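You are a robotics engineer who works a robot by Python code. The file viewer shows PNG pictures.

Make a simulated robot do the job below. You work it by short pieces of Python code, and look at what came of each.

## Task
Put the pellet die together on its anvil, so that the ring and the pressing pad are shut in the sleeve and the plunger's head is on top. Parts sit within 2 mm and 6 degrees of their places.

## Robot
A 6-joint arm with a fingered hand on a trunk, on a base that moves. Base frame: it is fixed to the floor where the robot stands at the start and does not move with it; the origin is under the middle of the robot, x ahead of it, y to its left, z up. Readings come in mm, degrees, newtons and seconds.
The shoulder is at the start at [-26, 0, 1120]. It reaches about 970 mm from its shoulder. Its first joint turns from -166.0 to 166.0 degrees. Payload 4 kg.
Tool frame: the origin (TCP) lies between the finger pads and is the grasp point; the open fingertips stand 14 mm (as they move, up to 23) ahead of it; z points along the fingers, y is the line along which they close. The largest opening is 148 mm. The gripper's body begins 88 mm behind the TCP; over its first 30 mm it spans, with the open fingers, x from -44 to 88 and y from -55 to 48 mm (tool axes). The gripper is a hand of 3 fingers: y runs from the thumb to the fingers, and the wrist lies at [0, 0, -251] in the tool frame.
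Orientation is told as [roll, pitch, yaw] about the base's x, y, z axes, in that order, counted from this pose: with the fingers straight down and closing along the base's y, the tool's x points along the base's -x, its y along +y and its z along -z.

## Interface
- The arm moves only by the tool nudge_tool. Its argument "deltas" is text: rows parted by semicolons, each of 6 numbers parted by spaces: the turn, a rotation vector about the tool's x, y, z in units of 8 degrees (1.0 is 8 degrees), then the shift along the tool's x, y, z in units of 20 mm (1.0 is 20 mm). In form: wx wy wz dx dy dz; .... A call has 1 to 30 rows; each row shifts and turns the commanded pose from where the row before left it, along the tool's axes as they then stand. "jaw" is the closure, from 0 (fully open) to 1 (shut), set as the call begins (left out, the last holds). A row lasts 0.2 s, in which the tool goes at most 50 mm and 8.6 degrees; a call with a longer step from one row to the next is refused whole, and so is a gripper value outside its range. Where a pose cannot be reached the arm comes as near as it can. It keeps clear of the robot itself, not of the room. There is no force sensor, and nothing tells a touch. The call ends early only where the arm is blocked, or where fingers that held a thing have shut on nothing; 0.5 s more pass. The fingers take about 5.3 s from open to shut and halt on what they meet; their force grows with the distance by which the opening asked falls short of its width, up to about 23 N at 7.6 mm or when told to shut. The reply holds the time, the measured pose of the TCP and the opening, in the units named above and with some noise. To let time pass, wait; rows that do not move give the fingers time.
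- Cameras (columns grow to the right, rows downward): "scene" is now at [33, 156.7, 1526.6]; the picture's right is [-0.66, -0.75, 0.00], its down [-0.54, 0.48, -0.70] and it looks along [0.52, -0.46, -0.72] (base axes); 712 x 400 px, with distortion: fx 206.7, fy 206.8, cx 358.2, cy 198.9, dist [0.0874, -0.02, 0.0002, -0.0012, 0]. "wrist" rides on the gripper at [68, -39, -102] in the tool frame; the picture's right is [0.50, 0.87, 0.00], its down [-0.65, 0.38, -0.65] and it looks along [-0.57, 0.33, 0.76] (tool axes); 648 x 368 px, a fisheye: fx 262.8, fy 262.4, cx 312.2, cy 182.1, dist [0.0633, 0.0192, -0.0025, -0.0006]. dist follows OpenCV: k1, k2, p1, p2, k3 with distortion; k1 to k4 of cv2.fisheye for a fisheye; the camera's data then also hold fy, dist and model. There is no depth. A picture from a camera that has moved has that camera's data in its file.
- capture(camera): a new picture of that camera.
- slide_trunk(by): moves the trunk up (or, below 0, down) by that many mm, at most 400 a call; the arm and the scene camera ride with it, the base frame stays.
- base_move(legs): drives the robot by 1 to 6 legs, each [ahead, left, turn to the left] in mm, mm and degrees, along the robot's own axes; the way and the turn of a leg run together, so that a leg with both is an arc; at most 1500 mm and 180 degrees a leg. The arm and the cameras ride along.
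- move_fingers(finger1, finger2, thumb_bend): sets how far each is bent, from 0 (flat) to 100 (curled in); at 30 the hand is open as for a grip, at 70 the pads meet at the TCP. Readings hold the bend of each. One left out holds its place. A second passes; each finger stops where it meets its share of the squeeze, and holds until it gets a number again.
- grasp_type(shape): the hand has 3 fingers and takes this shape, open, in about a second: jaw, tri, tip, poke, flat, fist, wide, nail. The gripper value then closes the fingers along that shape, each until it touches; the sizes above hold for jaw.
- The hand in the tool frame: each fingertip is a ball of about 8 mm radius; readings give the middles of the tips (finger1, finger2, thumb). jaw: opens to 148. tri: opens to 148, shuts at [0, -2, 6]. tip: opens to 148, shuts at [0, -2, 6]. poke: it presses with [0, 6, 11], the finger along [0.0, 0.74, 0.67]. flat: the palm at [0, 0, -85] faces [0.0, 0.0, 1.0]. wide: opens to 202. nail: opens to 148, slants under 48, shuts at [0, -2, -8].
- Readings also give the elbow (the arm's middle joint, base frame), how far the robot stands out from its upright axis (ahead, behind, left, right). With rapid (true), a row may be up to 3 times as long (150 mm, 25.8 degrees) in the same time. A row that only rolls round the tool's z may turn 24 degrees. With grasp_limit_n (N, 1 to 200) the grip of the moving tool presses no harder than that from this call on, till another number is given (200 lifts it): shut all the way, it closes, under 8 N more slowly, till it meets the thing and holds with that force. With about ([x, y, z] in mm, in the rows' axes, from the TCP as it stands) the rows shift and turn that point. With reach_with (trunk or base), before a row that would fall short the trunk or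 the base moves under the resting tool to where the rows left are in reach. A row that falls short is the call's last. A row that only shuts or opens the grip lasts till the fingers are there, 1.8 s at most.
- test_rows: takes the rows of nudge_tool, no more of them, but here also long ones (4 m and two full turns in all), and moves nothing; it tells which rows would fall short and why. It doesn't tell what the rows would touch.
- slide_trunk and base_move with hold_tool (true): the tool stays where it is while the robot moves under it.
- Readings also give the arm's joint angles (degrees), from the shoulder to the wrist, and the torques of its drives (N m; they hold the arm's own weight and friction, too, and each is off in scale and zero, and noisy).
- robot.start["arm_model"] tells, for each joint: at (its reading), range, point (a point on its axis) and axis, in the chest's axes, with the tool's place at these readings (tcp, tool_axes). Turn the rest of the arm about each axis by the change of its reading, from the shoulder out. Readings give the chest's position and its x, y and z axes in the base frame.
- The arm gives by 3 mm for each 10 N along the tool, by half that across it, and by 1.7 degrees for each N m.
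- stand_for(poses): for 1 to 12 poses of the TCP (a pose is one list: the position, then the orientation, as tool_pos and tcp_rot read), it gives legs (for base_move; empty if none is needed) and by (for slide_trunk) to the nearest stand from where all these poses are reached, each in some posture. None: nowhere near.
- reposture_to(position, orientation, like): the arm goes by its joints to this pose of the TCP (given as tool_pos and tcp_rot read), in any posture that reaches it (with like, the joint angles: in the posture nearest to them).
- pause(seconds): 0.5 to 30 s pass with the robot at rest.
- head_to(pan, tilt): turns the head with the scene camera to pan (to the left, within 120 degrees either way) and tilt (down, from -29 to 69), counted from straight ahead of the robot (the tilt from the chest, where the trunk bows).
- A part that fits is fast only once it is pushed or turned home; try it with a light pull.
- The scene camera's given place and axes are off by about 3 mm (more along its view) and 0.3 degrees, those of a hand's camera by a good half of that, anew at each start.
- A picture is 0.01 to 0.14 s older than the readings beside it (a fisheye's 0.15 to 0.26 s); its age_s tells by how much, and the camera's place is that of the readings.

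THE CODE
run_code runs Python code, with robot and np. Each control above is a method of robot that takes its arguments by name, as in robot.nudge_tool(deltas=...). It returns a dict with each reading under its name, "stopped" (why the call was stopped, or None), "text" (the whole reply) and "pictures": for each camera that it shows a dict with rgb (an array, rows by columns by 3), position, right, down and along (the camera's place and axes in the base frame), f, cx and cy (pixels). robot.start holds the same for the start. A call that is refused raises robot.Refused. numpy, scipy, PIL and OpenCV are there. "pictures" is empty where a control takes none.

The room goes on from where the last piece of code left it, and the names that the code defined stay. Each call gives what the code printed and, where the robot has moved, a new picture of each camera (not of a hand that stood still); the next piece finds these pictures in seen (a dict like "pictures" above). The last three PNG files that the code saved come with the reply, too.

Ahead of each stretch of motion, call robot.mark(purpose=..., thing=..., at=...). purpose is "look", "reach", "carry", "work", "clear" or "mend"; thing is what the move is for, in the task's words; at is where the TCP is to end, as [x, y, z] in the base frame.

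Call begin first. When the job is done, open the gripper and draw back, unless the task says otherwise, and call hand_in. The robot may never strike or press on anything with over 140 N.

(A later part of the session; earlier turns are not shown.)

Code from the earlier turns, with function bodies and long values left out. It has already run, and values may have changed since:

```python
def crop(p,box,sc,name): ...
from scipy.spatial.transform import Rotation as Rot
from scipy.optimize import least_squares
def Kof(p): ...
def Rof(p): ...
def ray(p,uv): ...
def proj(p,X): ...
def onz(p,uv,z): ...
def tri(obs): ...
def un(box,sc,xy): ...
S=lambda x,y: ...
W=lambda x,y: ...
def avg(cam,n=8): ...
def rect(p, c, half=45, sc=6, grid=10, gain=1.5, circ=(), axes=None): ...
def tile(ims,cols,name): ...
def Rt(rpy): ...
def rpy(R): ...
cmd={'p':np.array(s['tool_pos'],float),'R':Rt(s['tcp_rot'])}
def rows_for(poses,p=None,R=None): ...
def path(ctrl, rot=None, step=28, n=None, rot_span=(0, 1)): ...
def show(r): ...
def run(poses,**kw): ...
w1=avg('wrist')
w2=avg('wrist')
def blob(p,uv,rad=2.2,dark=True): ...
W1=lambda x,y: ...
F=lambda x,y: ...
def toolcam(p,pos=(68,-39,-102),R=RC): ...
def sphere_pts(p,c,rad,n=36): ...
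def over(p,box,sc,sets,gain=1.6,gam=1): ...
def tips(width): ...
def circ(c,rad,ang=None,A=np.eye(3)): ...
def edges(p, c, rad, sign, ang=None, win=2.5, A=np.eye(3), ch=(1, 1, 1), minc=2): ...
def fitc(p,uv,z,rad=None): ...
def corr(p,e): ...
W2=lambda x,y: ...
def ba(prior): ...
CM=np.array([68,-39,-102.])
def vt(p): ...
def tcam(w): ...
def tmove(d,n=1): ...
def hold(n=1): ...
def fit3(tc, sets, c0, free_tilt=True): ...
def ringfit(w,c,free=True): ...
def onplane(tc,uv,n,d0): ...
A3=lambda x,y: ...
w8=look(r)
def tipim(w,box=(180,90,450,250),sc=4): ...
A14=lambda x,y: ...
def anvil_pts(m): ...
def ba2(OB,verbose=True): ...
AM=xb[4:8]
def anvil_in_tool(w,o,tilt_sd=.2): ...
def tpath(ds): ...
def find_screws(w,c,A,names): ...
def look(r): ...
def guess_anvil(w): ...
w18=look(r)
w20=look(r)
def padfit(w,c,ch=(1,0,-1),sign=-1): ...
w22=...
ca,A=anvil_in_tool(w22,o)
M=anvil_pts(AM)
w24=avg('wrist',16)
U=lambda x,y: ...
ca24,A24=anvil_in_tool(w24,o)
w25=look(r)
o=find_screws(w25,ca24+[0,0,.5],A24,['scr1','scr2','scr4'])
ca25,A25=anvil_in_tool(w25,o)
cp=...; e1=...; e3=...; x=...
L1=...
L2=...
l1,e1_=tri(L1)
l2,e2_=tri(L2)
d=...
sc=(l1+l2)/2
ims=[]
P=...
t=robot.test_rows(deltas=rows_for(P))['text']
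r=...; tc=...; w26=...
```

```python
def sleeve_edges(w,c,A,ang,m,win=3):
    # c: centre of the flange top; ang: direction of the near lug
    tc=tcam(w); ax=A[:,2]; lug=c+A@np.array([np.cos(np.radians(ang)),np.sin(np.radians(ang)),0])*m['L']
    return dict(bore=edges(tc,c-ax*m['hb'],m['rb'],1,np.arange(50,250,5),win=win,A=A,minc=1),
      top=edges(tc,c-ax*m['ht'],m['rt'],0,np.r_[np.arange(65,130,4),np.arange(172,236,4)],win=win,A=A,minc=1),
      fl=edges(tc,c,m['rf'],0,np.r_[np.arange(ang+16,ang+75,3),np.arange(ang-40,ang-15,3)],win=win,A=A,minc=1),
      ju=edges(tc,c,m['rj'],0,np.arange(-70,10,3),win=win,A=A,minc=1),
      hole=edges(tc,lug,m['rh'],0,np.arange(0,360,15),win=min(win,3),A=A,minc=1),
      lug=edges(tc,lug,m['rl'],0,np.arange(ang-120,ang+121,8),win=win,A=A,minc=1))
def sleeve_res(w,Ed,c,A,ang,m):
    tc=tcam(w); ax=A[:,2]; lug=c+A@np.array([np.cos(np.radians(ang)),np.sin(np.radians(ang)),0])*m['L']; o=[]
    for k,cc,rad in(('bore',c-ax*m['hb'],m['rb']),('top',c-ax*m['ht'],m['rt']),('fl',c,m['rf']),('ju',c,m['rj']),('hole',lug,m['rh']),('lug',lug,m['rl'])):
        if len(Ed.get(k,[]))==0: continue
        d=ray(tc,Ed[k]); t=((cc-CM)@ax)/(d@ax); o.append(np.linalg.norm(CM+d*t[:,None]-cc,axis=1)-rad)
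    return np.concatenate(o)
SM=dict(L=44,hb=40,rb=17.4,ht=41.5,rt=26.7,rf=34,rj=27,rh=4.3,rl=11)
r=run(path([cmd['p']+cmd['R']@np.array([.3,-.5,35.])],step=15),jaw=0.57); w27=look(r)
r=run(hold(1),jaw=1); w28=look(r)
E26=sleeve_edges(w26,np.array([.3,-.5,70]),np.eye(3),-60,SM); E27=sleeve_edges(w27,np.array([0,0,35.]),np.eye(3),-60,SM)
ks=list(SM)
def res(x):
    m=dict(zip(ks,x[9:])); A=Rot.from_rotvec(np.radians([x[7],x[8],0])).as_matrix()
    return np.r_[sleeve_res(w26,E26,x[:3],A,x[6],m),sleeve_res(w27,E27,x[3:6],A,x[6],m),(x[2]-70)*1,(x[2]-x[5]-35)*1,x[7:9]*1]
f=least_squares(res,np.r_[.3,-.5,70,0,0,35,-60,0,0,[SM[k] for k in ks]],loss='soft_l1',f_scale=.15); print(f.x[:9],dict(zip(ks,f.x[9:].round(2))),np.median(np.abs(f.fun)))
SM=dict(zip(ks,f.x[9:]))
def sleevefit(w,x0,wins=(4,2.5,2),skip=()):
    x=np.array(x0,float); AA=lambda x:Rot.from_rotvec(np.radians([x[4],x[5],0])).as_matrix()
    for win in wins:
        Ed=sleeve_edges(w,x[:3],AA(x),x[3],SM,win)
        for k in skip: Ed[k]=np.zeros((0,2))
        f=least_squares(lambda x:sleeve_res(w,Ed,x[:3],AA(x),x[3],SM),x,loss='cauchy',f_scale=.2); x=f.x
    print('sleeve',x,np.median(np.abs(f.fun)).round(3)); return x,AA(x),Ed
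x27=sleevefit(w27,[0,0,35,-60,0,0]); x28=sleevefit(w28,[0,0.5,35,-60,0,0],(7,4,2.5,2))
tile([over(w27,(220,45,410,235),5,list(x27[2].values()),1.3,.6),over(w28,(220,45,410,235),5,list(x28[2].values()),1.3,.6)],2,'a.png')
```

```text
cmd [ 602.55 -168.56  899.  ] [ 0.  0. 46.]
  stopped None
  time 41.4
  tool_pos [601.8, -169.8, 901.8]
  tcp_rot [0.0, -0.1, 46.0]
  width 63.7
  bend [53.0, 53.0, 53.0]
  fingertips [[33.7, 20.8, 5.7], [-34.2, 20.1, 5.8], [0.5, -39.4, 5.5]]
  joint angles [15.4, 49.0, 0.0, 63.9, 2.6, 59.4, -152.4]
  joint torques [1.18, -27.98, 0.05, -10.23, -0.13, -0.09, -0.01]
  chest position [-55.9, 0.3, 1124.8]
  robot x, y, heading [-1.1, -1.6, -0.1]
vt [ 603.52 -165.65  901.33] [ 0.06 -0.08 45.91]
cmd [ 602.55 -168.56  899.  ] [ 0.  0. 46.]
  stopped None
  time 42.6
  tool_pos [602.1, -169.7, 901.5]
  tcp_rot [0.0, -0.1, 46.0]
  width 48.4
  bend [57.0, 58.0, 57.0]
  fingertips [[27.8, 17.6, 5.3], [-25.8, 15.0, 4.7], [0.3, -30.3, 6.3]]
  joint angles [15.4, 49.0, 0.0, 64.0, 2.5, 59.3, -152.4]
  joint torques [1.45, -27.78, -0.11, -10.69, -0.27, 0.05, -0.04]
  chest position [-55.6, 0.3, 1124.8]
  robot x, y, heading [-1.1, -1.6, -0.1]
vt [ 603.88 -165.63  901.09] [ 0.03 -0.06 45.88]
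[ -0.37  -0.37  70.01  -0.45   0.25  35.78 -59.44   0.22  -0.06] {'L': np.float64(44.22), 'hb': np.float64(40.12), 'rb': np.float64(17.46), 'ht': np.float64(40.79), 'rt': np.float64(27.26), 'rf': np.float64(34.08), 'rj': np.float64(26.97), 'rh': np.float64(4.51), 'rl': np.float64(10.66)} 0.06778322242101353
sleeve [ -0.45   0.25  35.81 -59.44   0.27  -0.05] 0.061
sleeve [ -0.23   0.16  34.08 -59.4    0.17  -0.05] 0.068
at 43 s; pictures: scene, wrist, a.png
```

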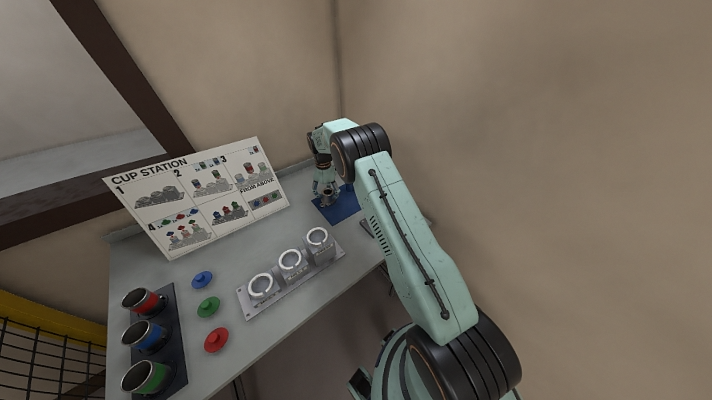

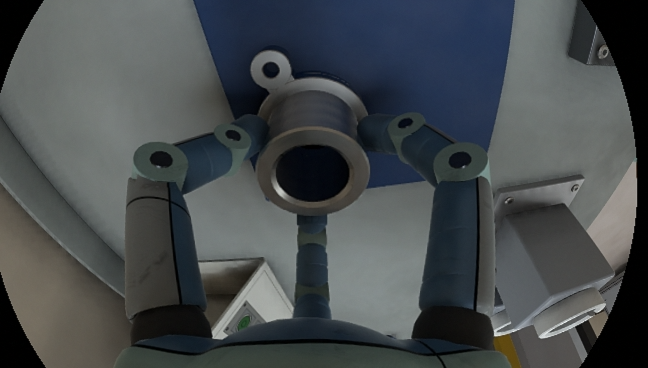

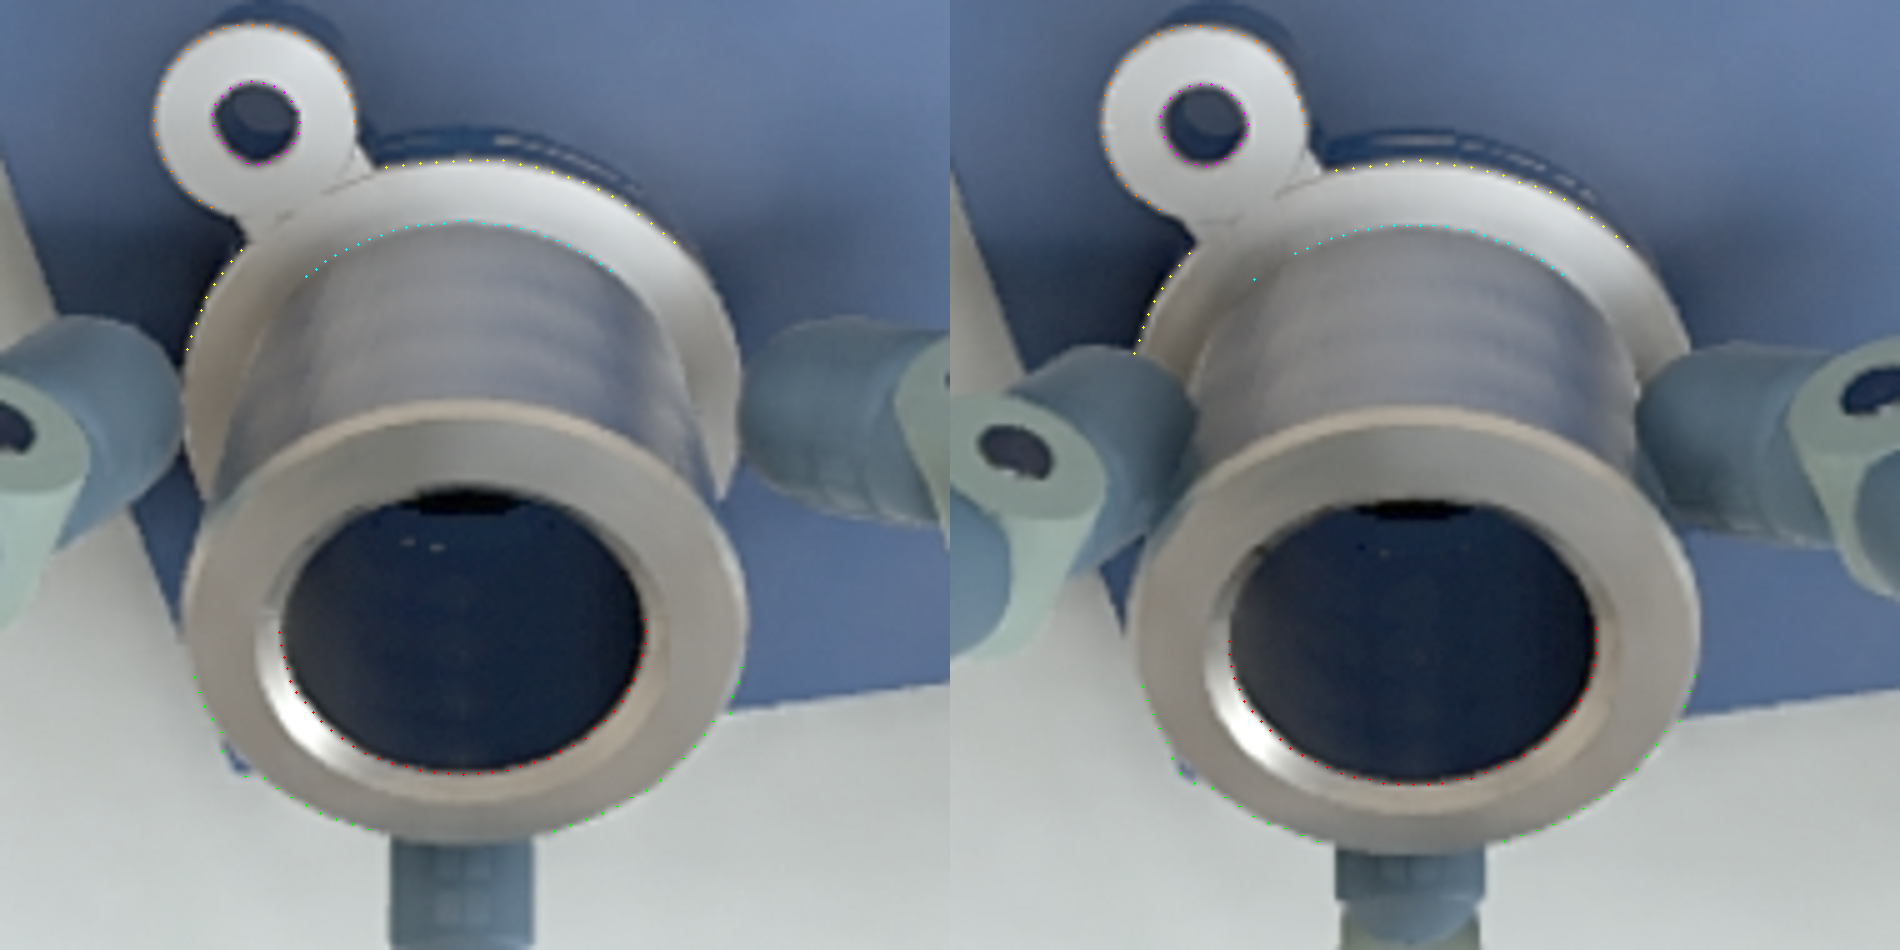

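```python
robot.mark(purpose='carry',thing='sleeve',at=[367,-256,916])
r=run([(cmd['p']+[0,0,z],cmd['R']) for z in(3,9)]); w29=avg('wrist',3); w29['r']=r
x29=sleevefit(w29,x28[0],(6,4,2.5,2))
if r['stopped'] is None and r['width']>45 and x29[0][2]<37 and np.abs(x29[0][4:]).max()<3:
    P=path([[602.5,-168.5,985],[520,-200,980],[380,-251.5,985],[366.6,-256.6,985],[366.6,-256.6,956]],[0,0,26.5],step=26,rot_span=(.12,.9))
    for q,_ in P: print(q)
    r=run(P); w30=look(r); x30=sleevefit(w30,x29[0],(6,4,2.5,2))
    over(w30,(170,0,450,250),5.5,list(x30[2].values()),1.3,.6).save('a.png')
```

```text
cmd [ 602.55 -168.56  908.  ] [ 0.  0. 46.]
  stopped None
  time 43.5
  tool_pos [602.5, -170.5, 908.6]
  tcp_rot [0.1, -0.1, 46.0]
  width 48.5
  bend [57.0, 58.0, 57.0]
  fingertips [[27.8, 17.6, 5.3], [-25.8, 15.0, 4.7], [-0.3, -31.5, 4.8]]
  joint angles [15.5, 48.4, 0.0, 63.9, 2.6, 60.1, -152.5]
  joint torques [1.2, -34.6, 0.04, -14.76, -0.14, -0.01, -0.01]
  chest position [-55.3, 0.2, 1124.8]
  robot x, y, heading [-1.1, -1.6, -0.1]
sleeve [ -0.16   0.57  34.11 -59.68   0.36   0.11] 0.067
[ 602.08 -168.73  916.71]
[ 599.39 -169.74  929.06]
[ 591.93 -172.56  942.99]
[ 578.47 -177.62  955.24]
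[ 560.49 -184.38  964.28]
[ 539.82 -192.12  970.57]
[ 517.62 -200.43  974.89]
[ 494.66 -208.99  977.81]
[ 471.61 -217.58  979.66]
[ 449.03 -225.98  980.64]
[ 427.51 -233.98  980.81]
[ 407.59 -241.38  980.09]
[ 389.9  -247.94  978.1 ]
[ 375.41 -253.32  973.7 ]
[ 367.56 -256.24  964.63]
[ 366.6 -256.6  956. ]
cmd [ 366.6 -256.6  956. ] [ 0.   0.  26.5]
  stopped None
  time 47.1
  tool_pos [365.7, -258.1, 958.0]
  tcp_rot [-0.1, 0.1, 26.7]
  width 48.5
  bend [57.0, 59.0, 57.0]
  fingertips [[29.5, 17.6, 4.6], [-25.5, 15.5, 5.3], [-0.3, -31.5, 4.8]]
  joint angles [34.4, 20.8, 0.0, 109.6, 6.3, 43.2, -155.4]
  joint torques [1.57, -21.87, 0.01, -11.91, -0.2, 0.1, 0.02]
  chest position [-55.5, 0.1, 1124.8]
  robot x, y, heading [-1.1, -1.6, -0.1]
vt [ 366.03 -256.6   958.17] [-0.13  0.12 26.71]
sleeve [  0.16   0.7   34.04 -60.34  -0.46   0.06] 0.163
at 47 s; pictures: scene, wrist, a.png
```

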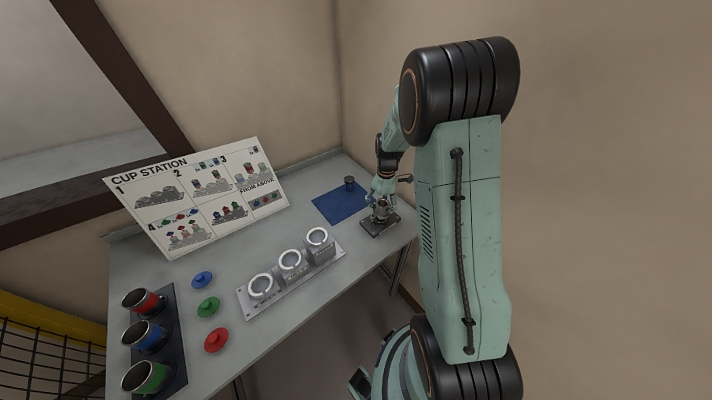

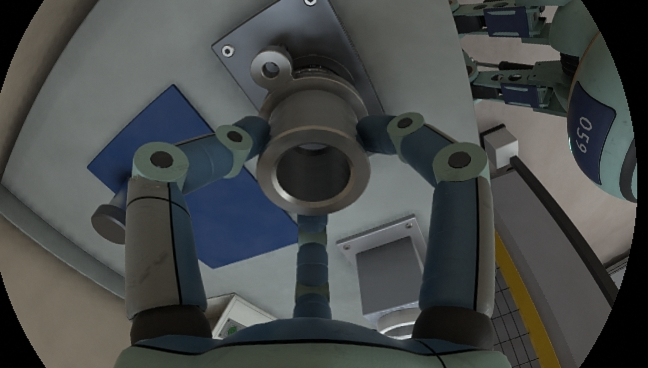

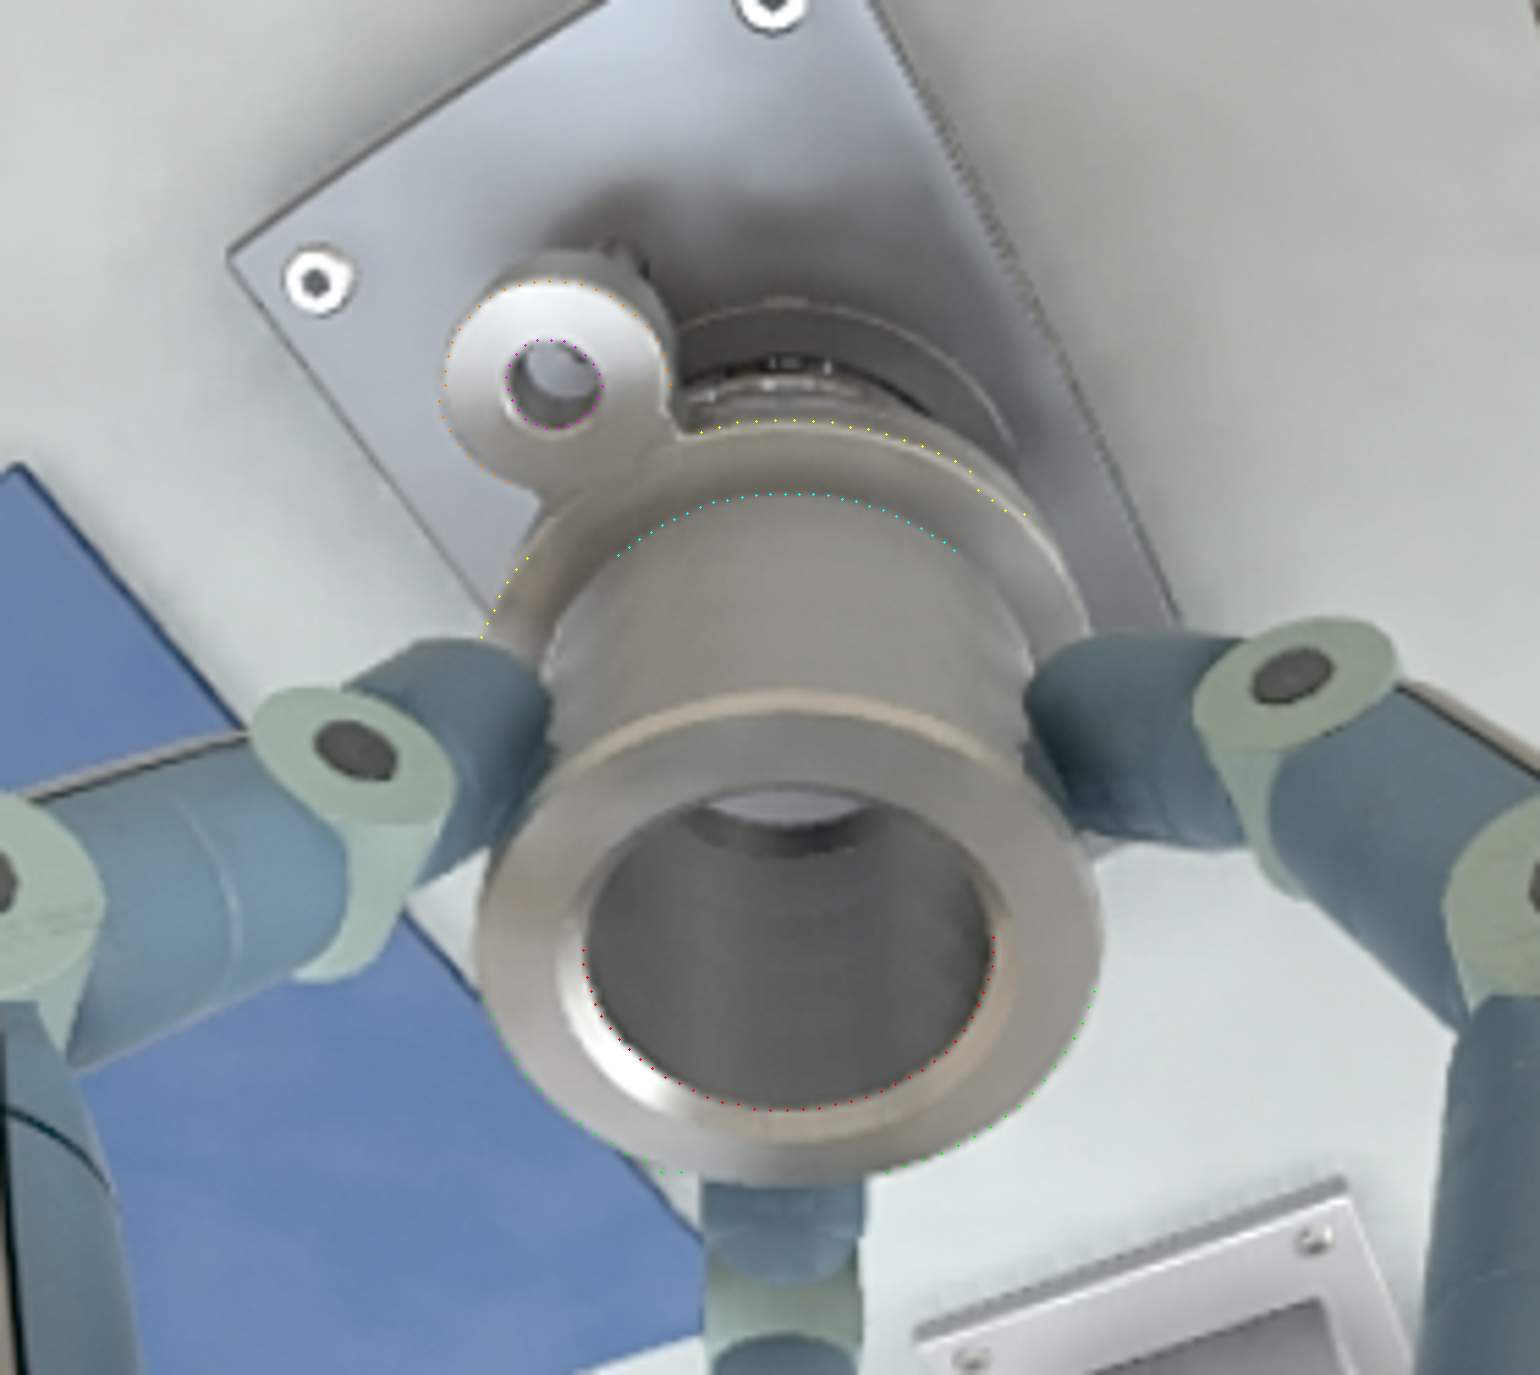

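```python
def anvil_feats(w,c,A,rimang,win=2.5):
    tc=tcam(w); M=anvil_pts(AM); Fe={}
    for k in('scr1','scr2'): Fe[k]=edges(tc,c+A@M[k],4.4,-1,np.arange(0,360,12),win=win,A=A,minc=4)
    Fe['rim']=edges(tc,c,34.1,-1,rimang,win=win,A=A,minc=1)
    return Fe
def anvil_res(w,Fe,c,A,rs,rr):
    tc=tcam(w); M=anvil_pts(AM); ax=A[:,2]; o=[]
    for k,cc,rad in(('scr1',c+A@M['scr1'],rs),('scr2',c+A@M['scr2'],rs),('rim',c,rr)):
        if len(Fe[k])==0: continue
        d=ray(tc,Fe[k]); t=((cc-CM)@ax)/(d@ax); o.append(np.linalg.norm(CM+d*t[:,None]-cc,axis=1)-rad)
    return o
RA=np.arange(222,285,2)
for w,c,A in((w22,ca,A24),(w24,ca24,A24)):
    Fe=anvil_feats(w,c,A,RA); print([(len(q),q.mean().round(2),q.std().round(2)) for q in anvil_res(w,Fe,c,A,4.4,34.1)])
def anvilfit(w,rimang=RA,c0=None):
    c,A0=guess_anvil(w); x=np.r_[c if c0 is None else c0,0]
    A0=Rot.from_rotvec(np.radians([.2,.05,0])).as_matrix()@A0
    AA=lambda x:Rot.from_rotvec([0,0,np.radians(x[3])]).as_matrix()@A0
    for win in(3.5,2):
        Fe=anvil_feats(w,x[:3],AA(x),rimang,win)
        f=least_squares(lambda x:np.r_[np.concatenate(anvil_res(w,Fe,x[:3],AA(x),4.4,34.2)),x[3]*3],x,loss='cauchy',f_scale=.25); x=f.x
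    print('anvil',x,'guess',c,np.median(np.abs(f.fun)).round(3)); return x[:3],AA(x),Fe
anvilfit(w22);print(ca);anvilfit(w24);print(ca24)
ca30,A30,Fe=anvilfit(w30)
tc=tcam(w30); pin=A30@np.array([0,-1,0]); print('pin angle',np.degrees(np.arctan2(pin[1],pin[0])),'anvil axis',A30[:,2]*57.3)
sleevefit(w30,x29[0],skip=('fl',)); sleevefit(w30,x29[0],skip=('fl','lug','ju'))
tile([over(w30,(205,0,375,100),9,list(Fe.values())+[proj(tc,circ(ca30+A30@M['pin2'],2.5,np.arange(0,360,20))),proj(tc,circ(ca30+A30@[0,-44.3,-2],4,np.arange(0,360,20)))],1.3,.6),over(w29,(205,0,375,100),9,list(x29[2].values()),1.3,.6)],1,'a.png')
```

```text
[(15, np.float64(-0.58), np.float64(0.14)), (30, np.float64(-0.3), np.float64(0.44)), (32, np.float64(0.17), np.float64(0.22))]
[(15, np.float64(-0.65), np.float64(0.19)), (30, np.float64(-0.27), np.float64(0.63)), (31, np.float64(0.4), np.float64(0.21))]
anvil [-0.04  1.53 30.33  0.02] guess [-0.53  0.84 30.25] 0.152
[-0.23  1.37 29.97]
anvil [ 0.67  1.05 22.84  0.01] guess [-1.11  0.73 22.82] 0.109
[ 0.39  1.02 22.25]
anvil [-0.1   0.97 87.1   0.01] guess [-1.01  0.12 87.77] 0.29
pin angle -59.167847483006014 anvil axis [  0.07   0.07 -57.3 ]
sleeve [  0.01   0.61  34.15 -60.09  -0.14   0.05] 0.119
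sleeve [  0.14   0.16  33.85 -59.56   0.4   -0.21] 0.104
at 47 s; pictures: a.png
```

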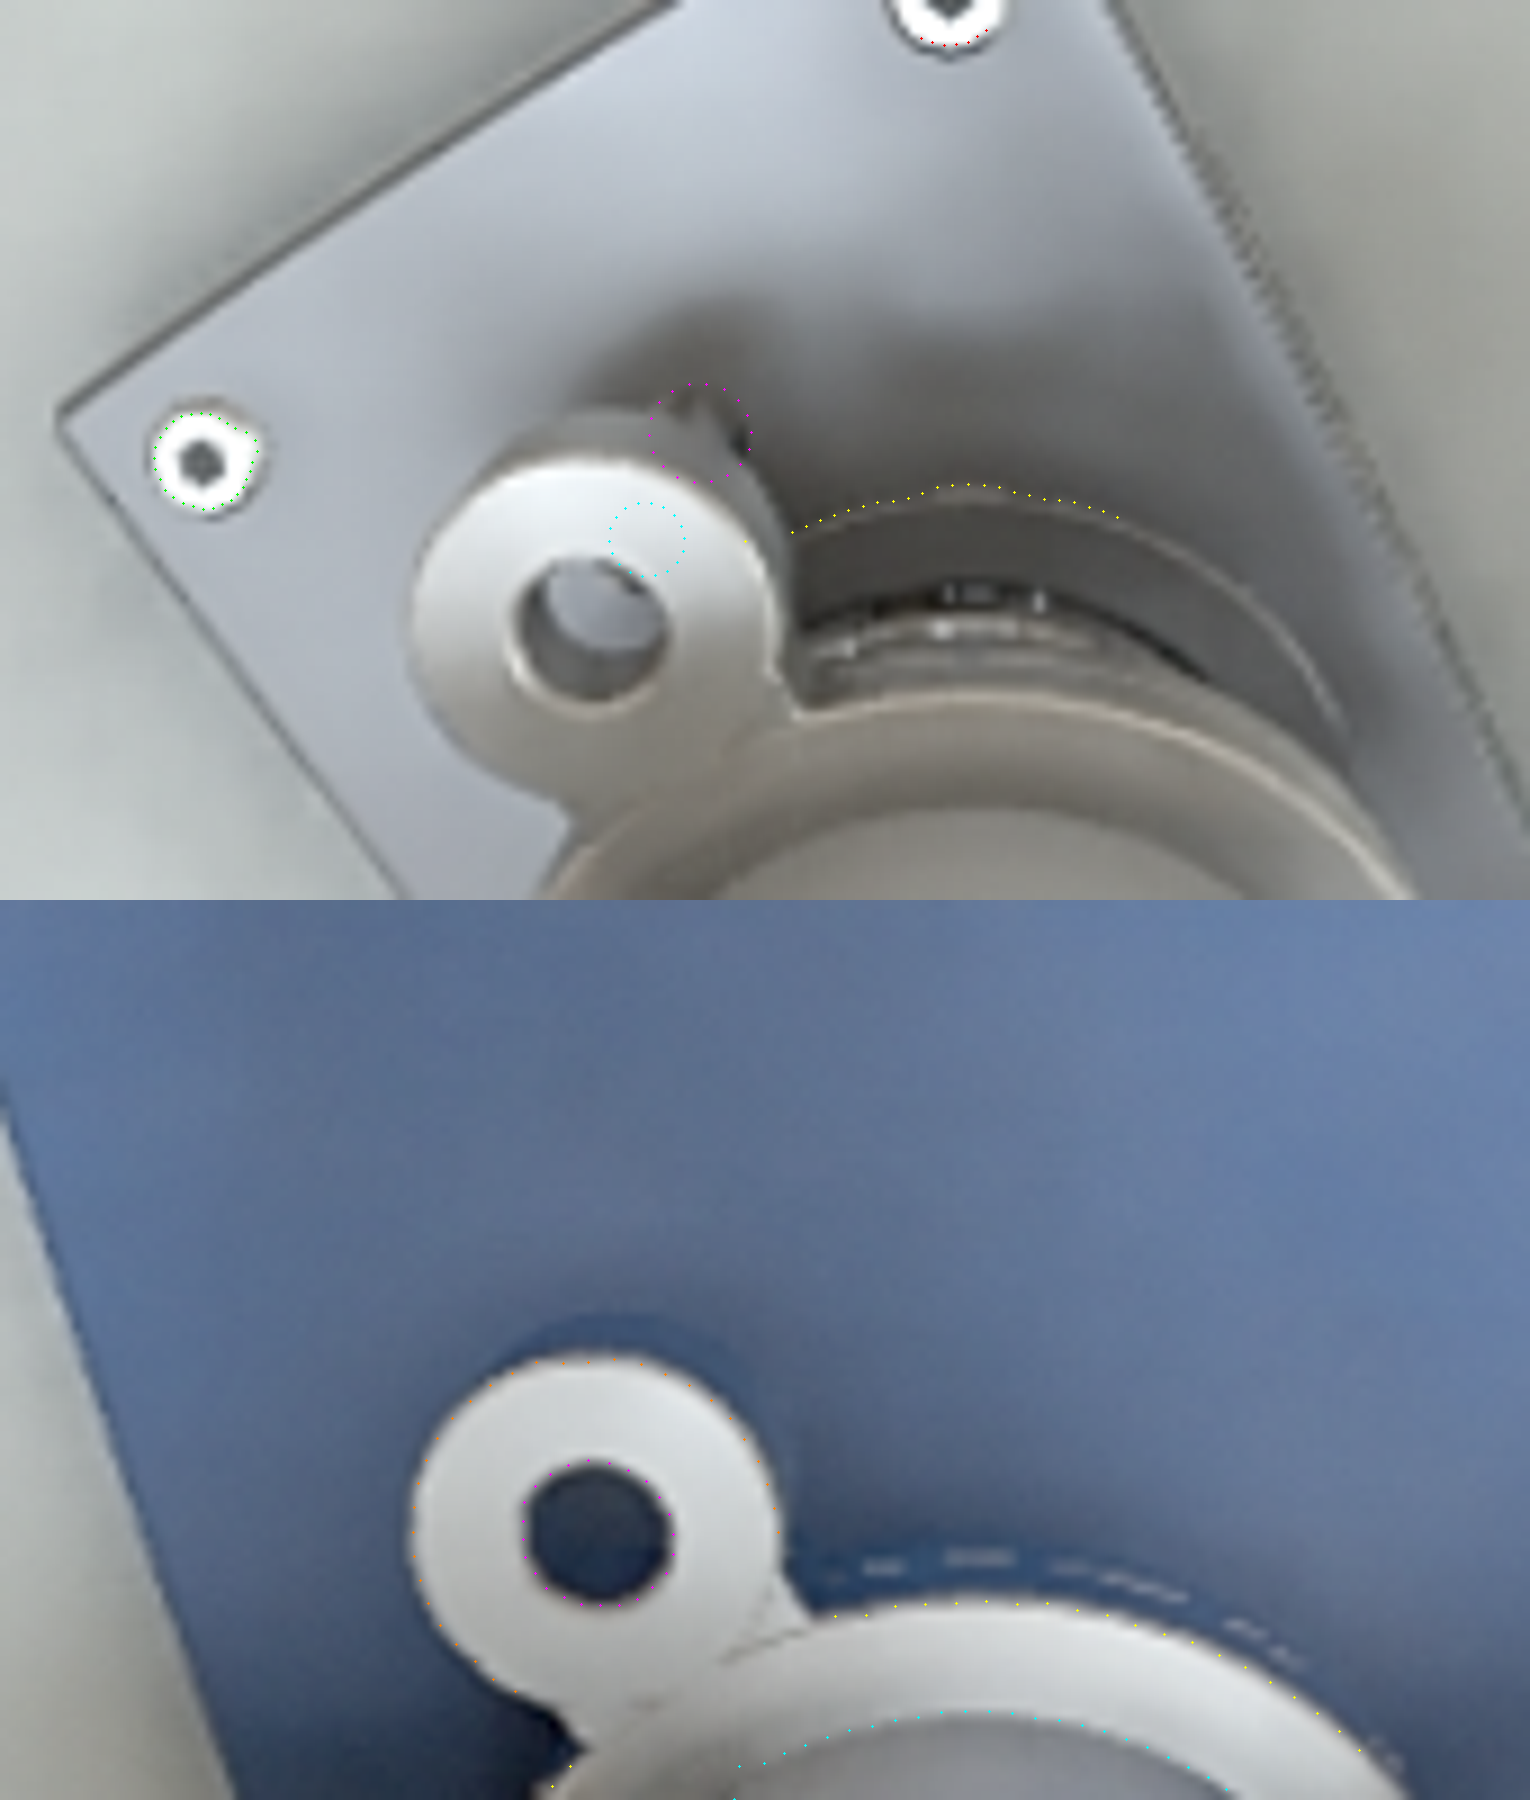

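```python
p0=cmd['p']+cmd['R']@np.array([-.2,.1,0]); Q=Rt([0,0,25.75])
r=run([(p0-[0,0,z],Q) for z in(3,7,11,16,21)]); w31=look(r)
x31=sleevefit(w31,x30[0],skip=('hole',)); ca31,A31,Fe=anvilfit(w31)
over(w31,(170,0,450,250),5.5,[],1.3,.6).save('a.png')
```

```text
cmd [ 366.73 -256.42  935.  ] [ 0.    0.   25.75]
  stopped None
  time 48.6
  tool_pos [367.2, -258.4, 937.4]
  tcp_rot [0.0, 0.2, 25.6]
  width 48.5
  bend [57.0, 59.0, 57.0]
  fingertips [[27.9, 16.4, 5.3], [-25.4, 15.4, 4.8], [-0.3, -31.5, 4.8]]
  joint angles [34.1, 23.1, 0.0, 110.1, 6.5, 40.6, -154.4]
  joint torques [1.72, -23.67, 0.05, -11.96, -0.03, -0.27, -0.16]
  chest position [-55.6, 0.1, 1124.8]
  robot x, y, heading [-1.1, -1.6, -0.1]
vt [ 366.38 -256.11  936.61] [-0.03  0.14 25.59]
sleeve [  0.22   0.82  33.81 -60.16  -0.93  -0.12] 0.117
anvil [ 0.78  0.71 64.16 -0.  ] guess [-0.46 -0.32 66.21] 0.124
at 49 s; pictures: scene, wrist, a.png
```

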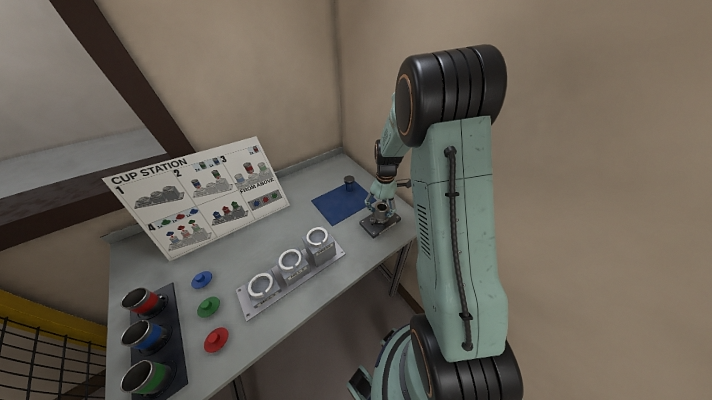

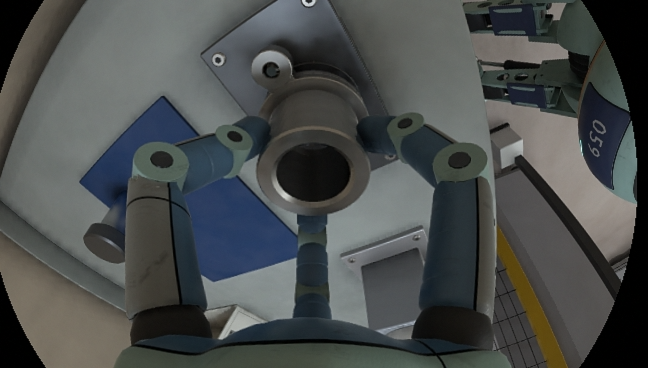

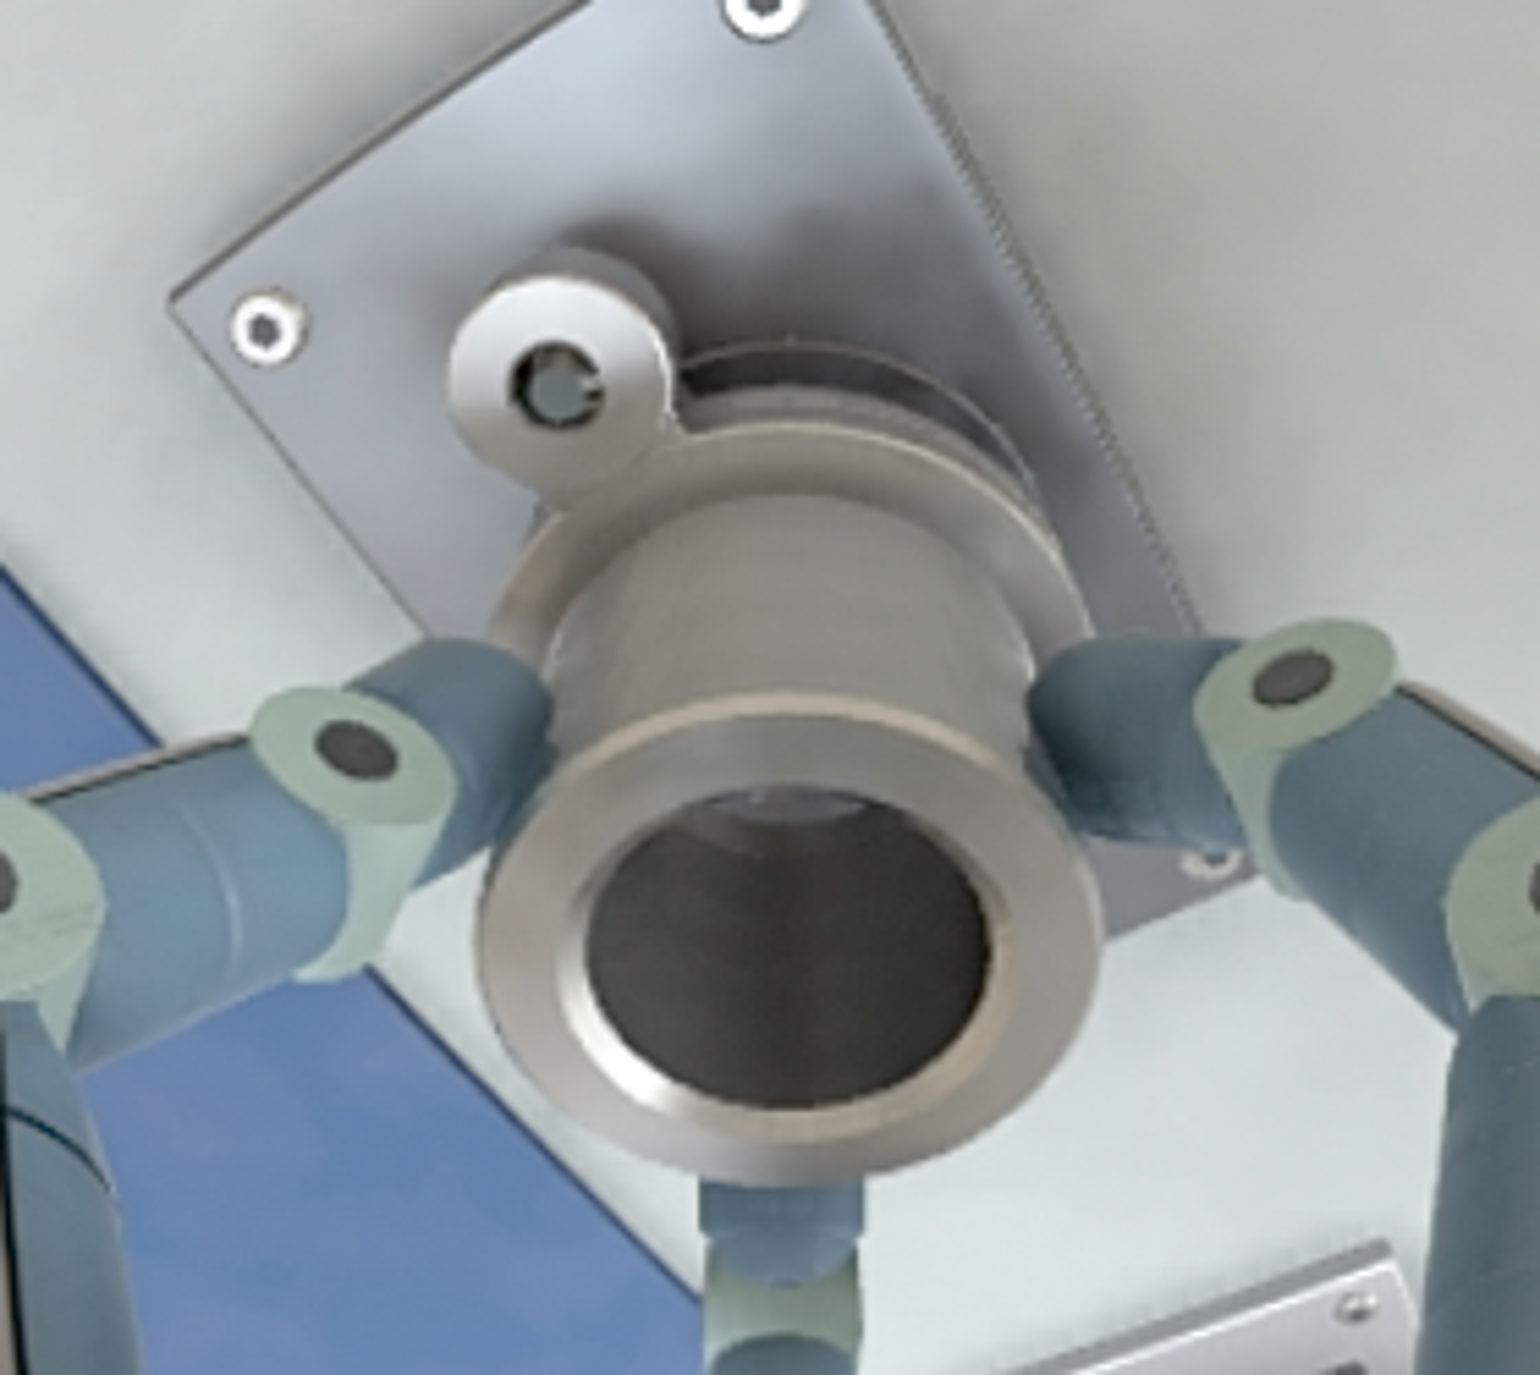

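```python
r=run(tpath([[.3,0,z] for z in(4,8,11,14,17,19.5,21.5)])); w32=look(r)
x32=sleevefit(w32,x31[0],skip=('hole','lug'))
c,A=guess_anvil(w32); o=find_screws(w32,c+[.8,.8,0],A,['scr2','scr4']); ca32,A32=anvil_in_tool(w32,o)
tc=tcam(w32)
over(w32,(170,0,450,250),5.5,[list(o.values()),[proj(tc,ca32+A32@M[k])[0] for k in M]],1.3,.6).save('a.png')
s32=avg('scene'); over(s32,(350,185,415,245),16,[],1.3,.6).save('c.png')
```

```text
cmd [ 366.46 -256.55  913.5 ] [ 0.    0.   25.75]
  stopped None
  time 50.3
  tool_pos [366.7, -258.7, 918.6]
  tcp_rot [-0.3, 0.1, 25.5]
  width 48.5
  bend [57.0, 59.0, 57.0]
  fingertips [[28.7, 16.3, 4.7], [-24.0, 14.7, 5.4], [-0.3, -31.5, 4.8]]
  joint angles [34.0, 25.0, 0.0, 110.8, 6.9, 37.8, -154.8]
  joint torques [1.4, -18.73, 0.04, -7.86, -0.18, -0.15, -0.04]
  chest position [-56.0, 0.4, 1124.9]
  robot x, y, heading [-1.1, -1.6, -0.1]
vt [ 366.66 -256.24  917.35] [-0.18  0.28 25.61]
sleeve [     -0.04       0.4       33.57 -209604.67      -0.34      -0.36] 0.071
anvil in tool [-0.06  0.57 47.68 -0.   -0.    0.01] res [-0.    0.    0.   -0.01]
at 50 s; pictures: scene, wrist, a.png, c.png
```

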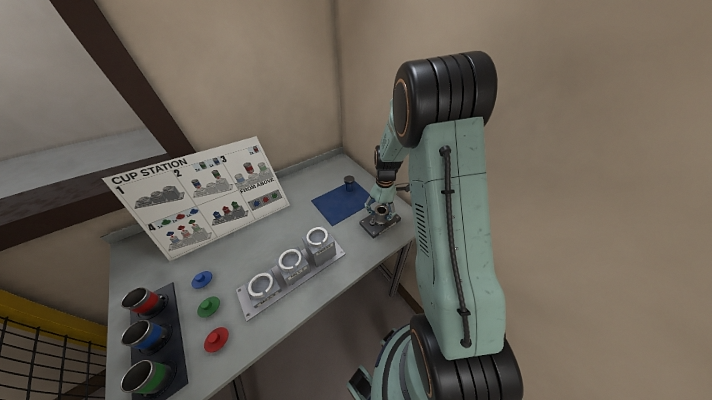

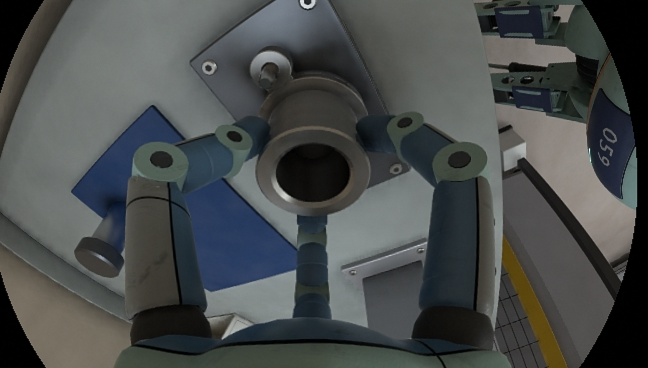

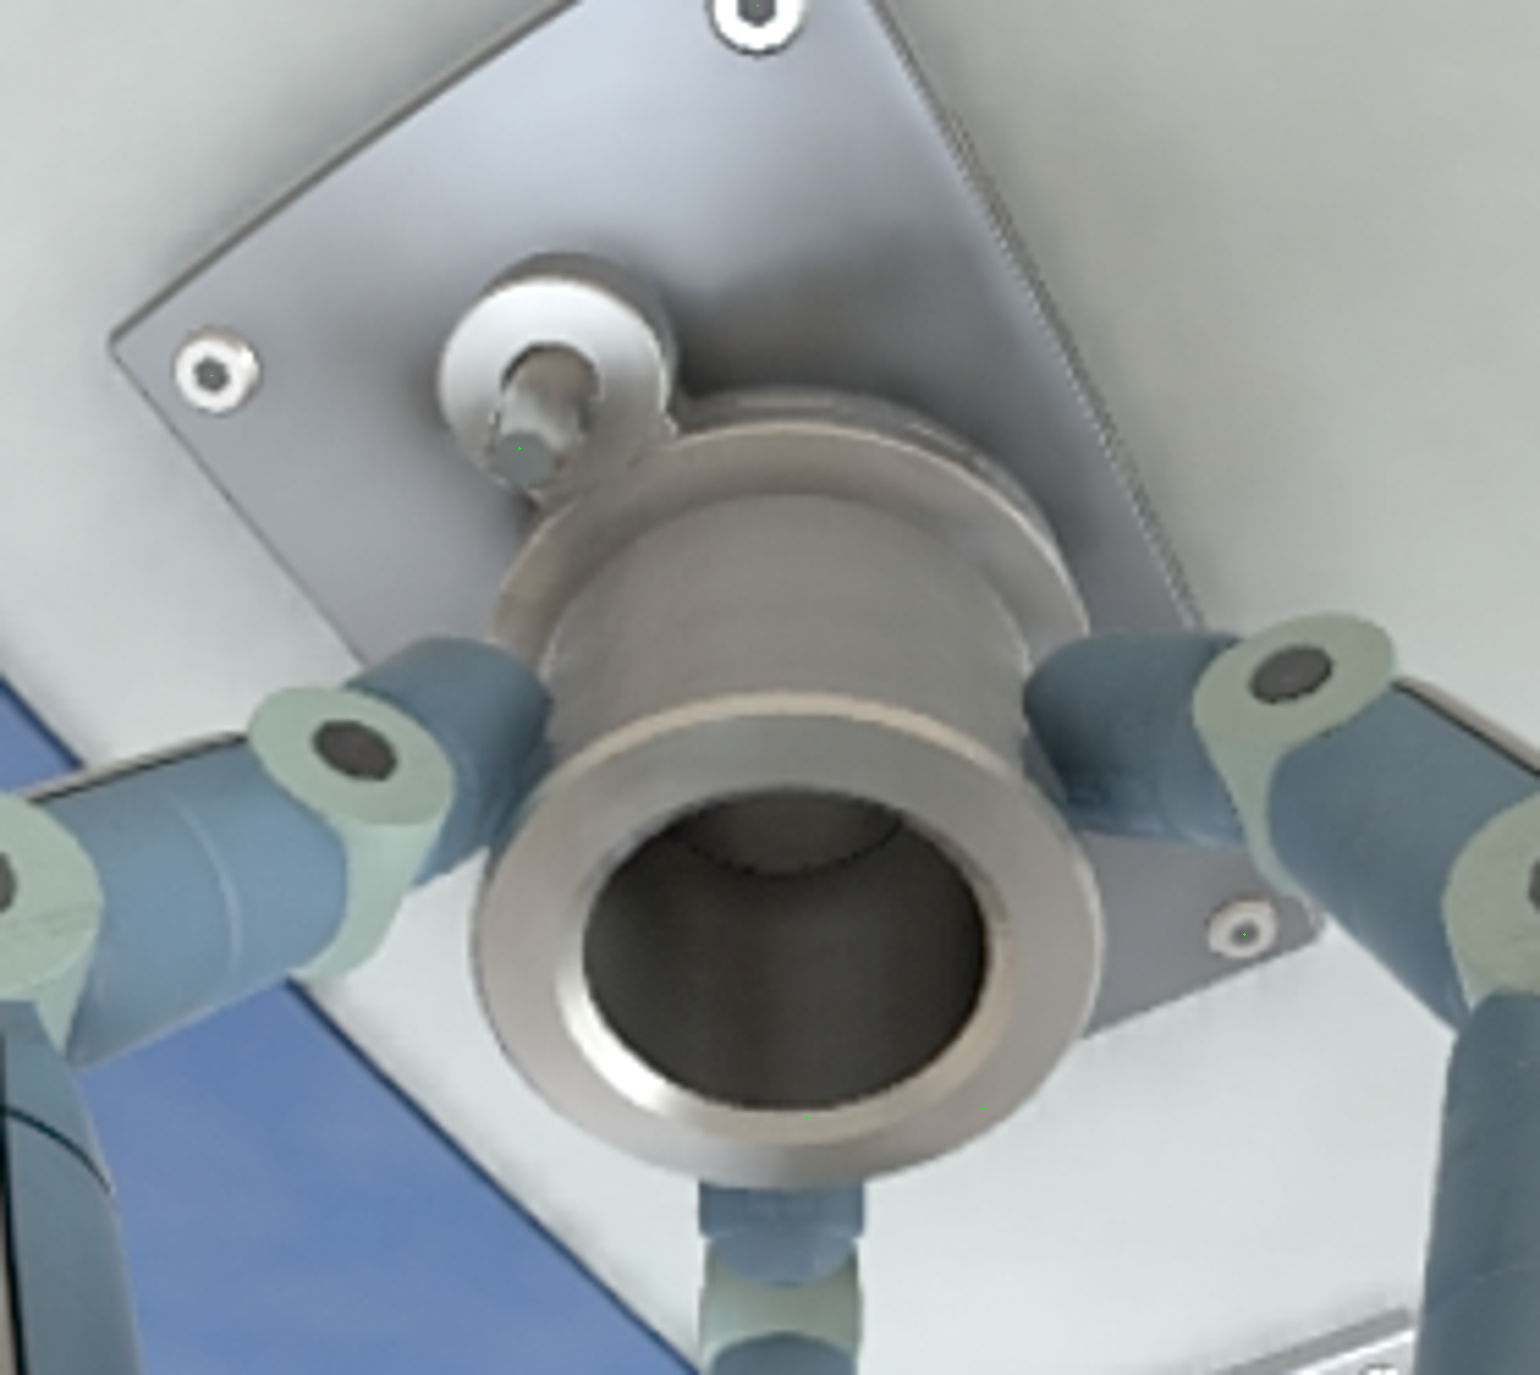

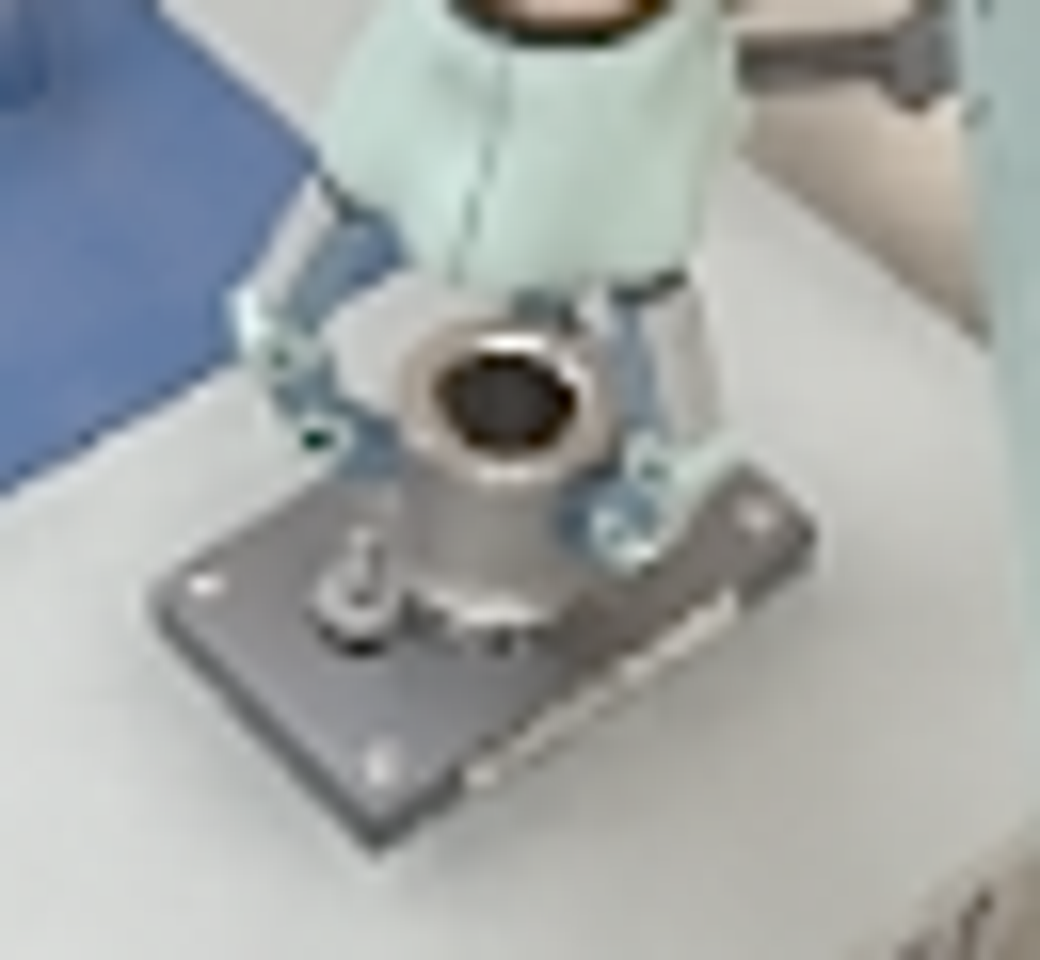

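```python
U=lambda x,y:un((170,0),5.5,(x,y))
o['scr1']=U(758,8); o['pin2']=U(524,458); ca32,A32=anvil_in_tool(w32,o)
tc=tcam(w32); cs=x32[0][:3]
g=w32['rgbf'].mean(2)
for v in range(64,82): print(v,w27['rgbf'].mean(2)[v,309:318].mean().round(1),w29['rgbf'].mean(2)[v,309:318].mean().round(1),w31['rgbf'].mean(2)[v,309:318].mean().round(1),g[v,309:318].mean().round(1))
for h in(0,10,11,12,13,14,15,16): print(h,proj(tc,circ(x27[0][:3]+[0,0,h],34.1,[-30]))[0,1].round(1),proj(tc,circ(x29[0][:3]+[0,0,h],34.1,[-30]))[0,1].round(1),proj(tc,circ(cs+[0,0,h],34.1,[-30]))[0,1].round(1))
print('rim',proj(tc,circ(ca32,34.1,[-30])),proj(tc,circ(ca32+[0,0,2],34.1,[-30])))
tile([over(w32,(235,35,385,110),11,[],1.3,.55),over(w32,(235,125,385,200),11,[proj(tc,circ(ca32+[0,-.3,-16.9],15.9,np.arange(100,200,10)))],1.5,.45)],1,'a.png')
```

```text
anvil in tool [-0.18  0.84 47.56  0.29  0.23  0.06] res [ 0.09  0.53  0.02  0.09  0.26  0.11 -0.29 -0.55]
64 35.7 33.3 13.1 23.9
65 34.6 31.9 12.4 22.3
66 33.7 30.7 12.1 21.5
67 32.9 29.2 11.4 20.1
68 32.6 28.0 10.3 19.0
69 30.6 26.3 12.6 19.3
70 24.4 24.5 29.8 27.0
71 20.0 24.2 45.5 34.7
72 20.9 33.6 48.3 45.3
73 21.5 36.9 48.6 49.8
74 20.3 24.4 40.0 35.8
75 20.6 23.1 38.4 35.4
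76 38.8 28.3 52.9 50.6
77 85.5 52.6 76.1 75.8
78 125.2 92.9 63.2 64.9
79 121.8 126.8 54.7 51.8
80 118.7 122.5 55.2 51.7
81 116.0 120.6 55.1 51.3
0 76.5 77.3 77.3
10 71.0 71.7 71.7
11 70.5 71.2 71.2
12 70.0 70.7 70.7
13 69.5 70.2 70.2
14 69.0 69.7 69.7
15 68.5 69.2 69.2
16 68.1 68.7 68.7
rim [[313.07  70.23]] [[313.06  69.24]]
at 50 s; pictures: a.png
```

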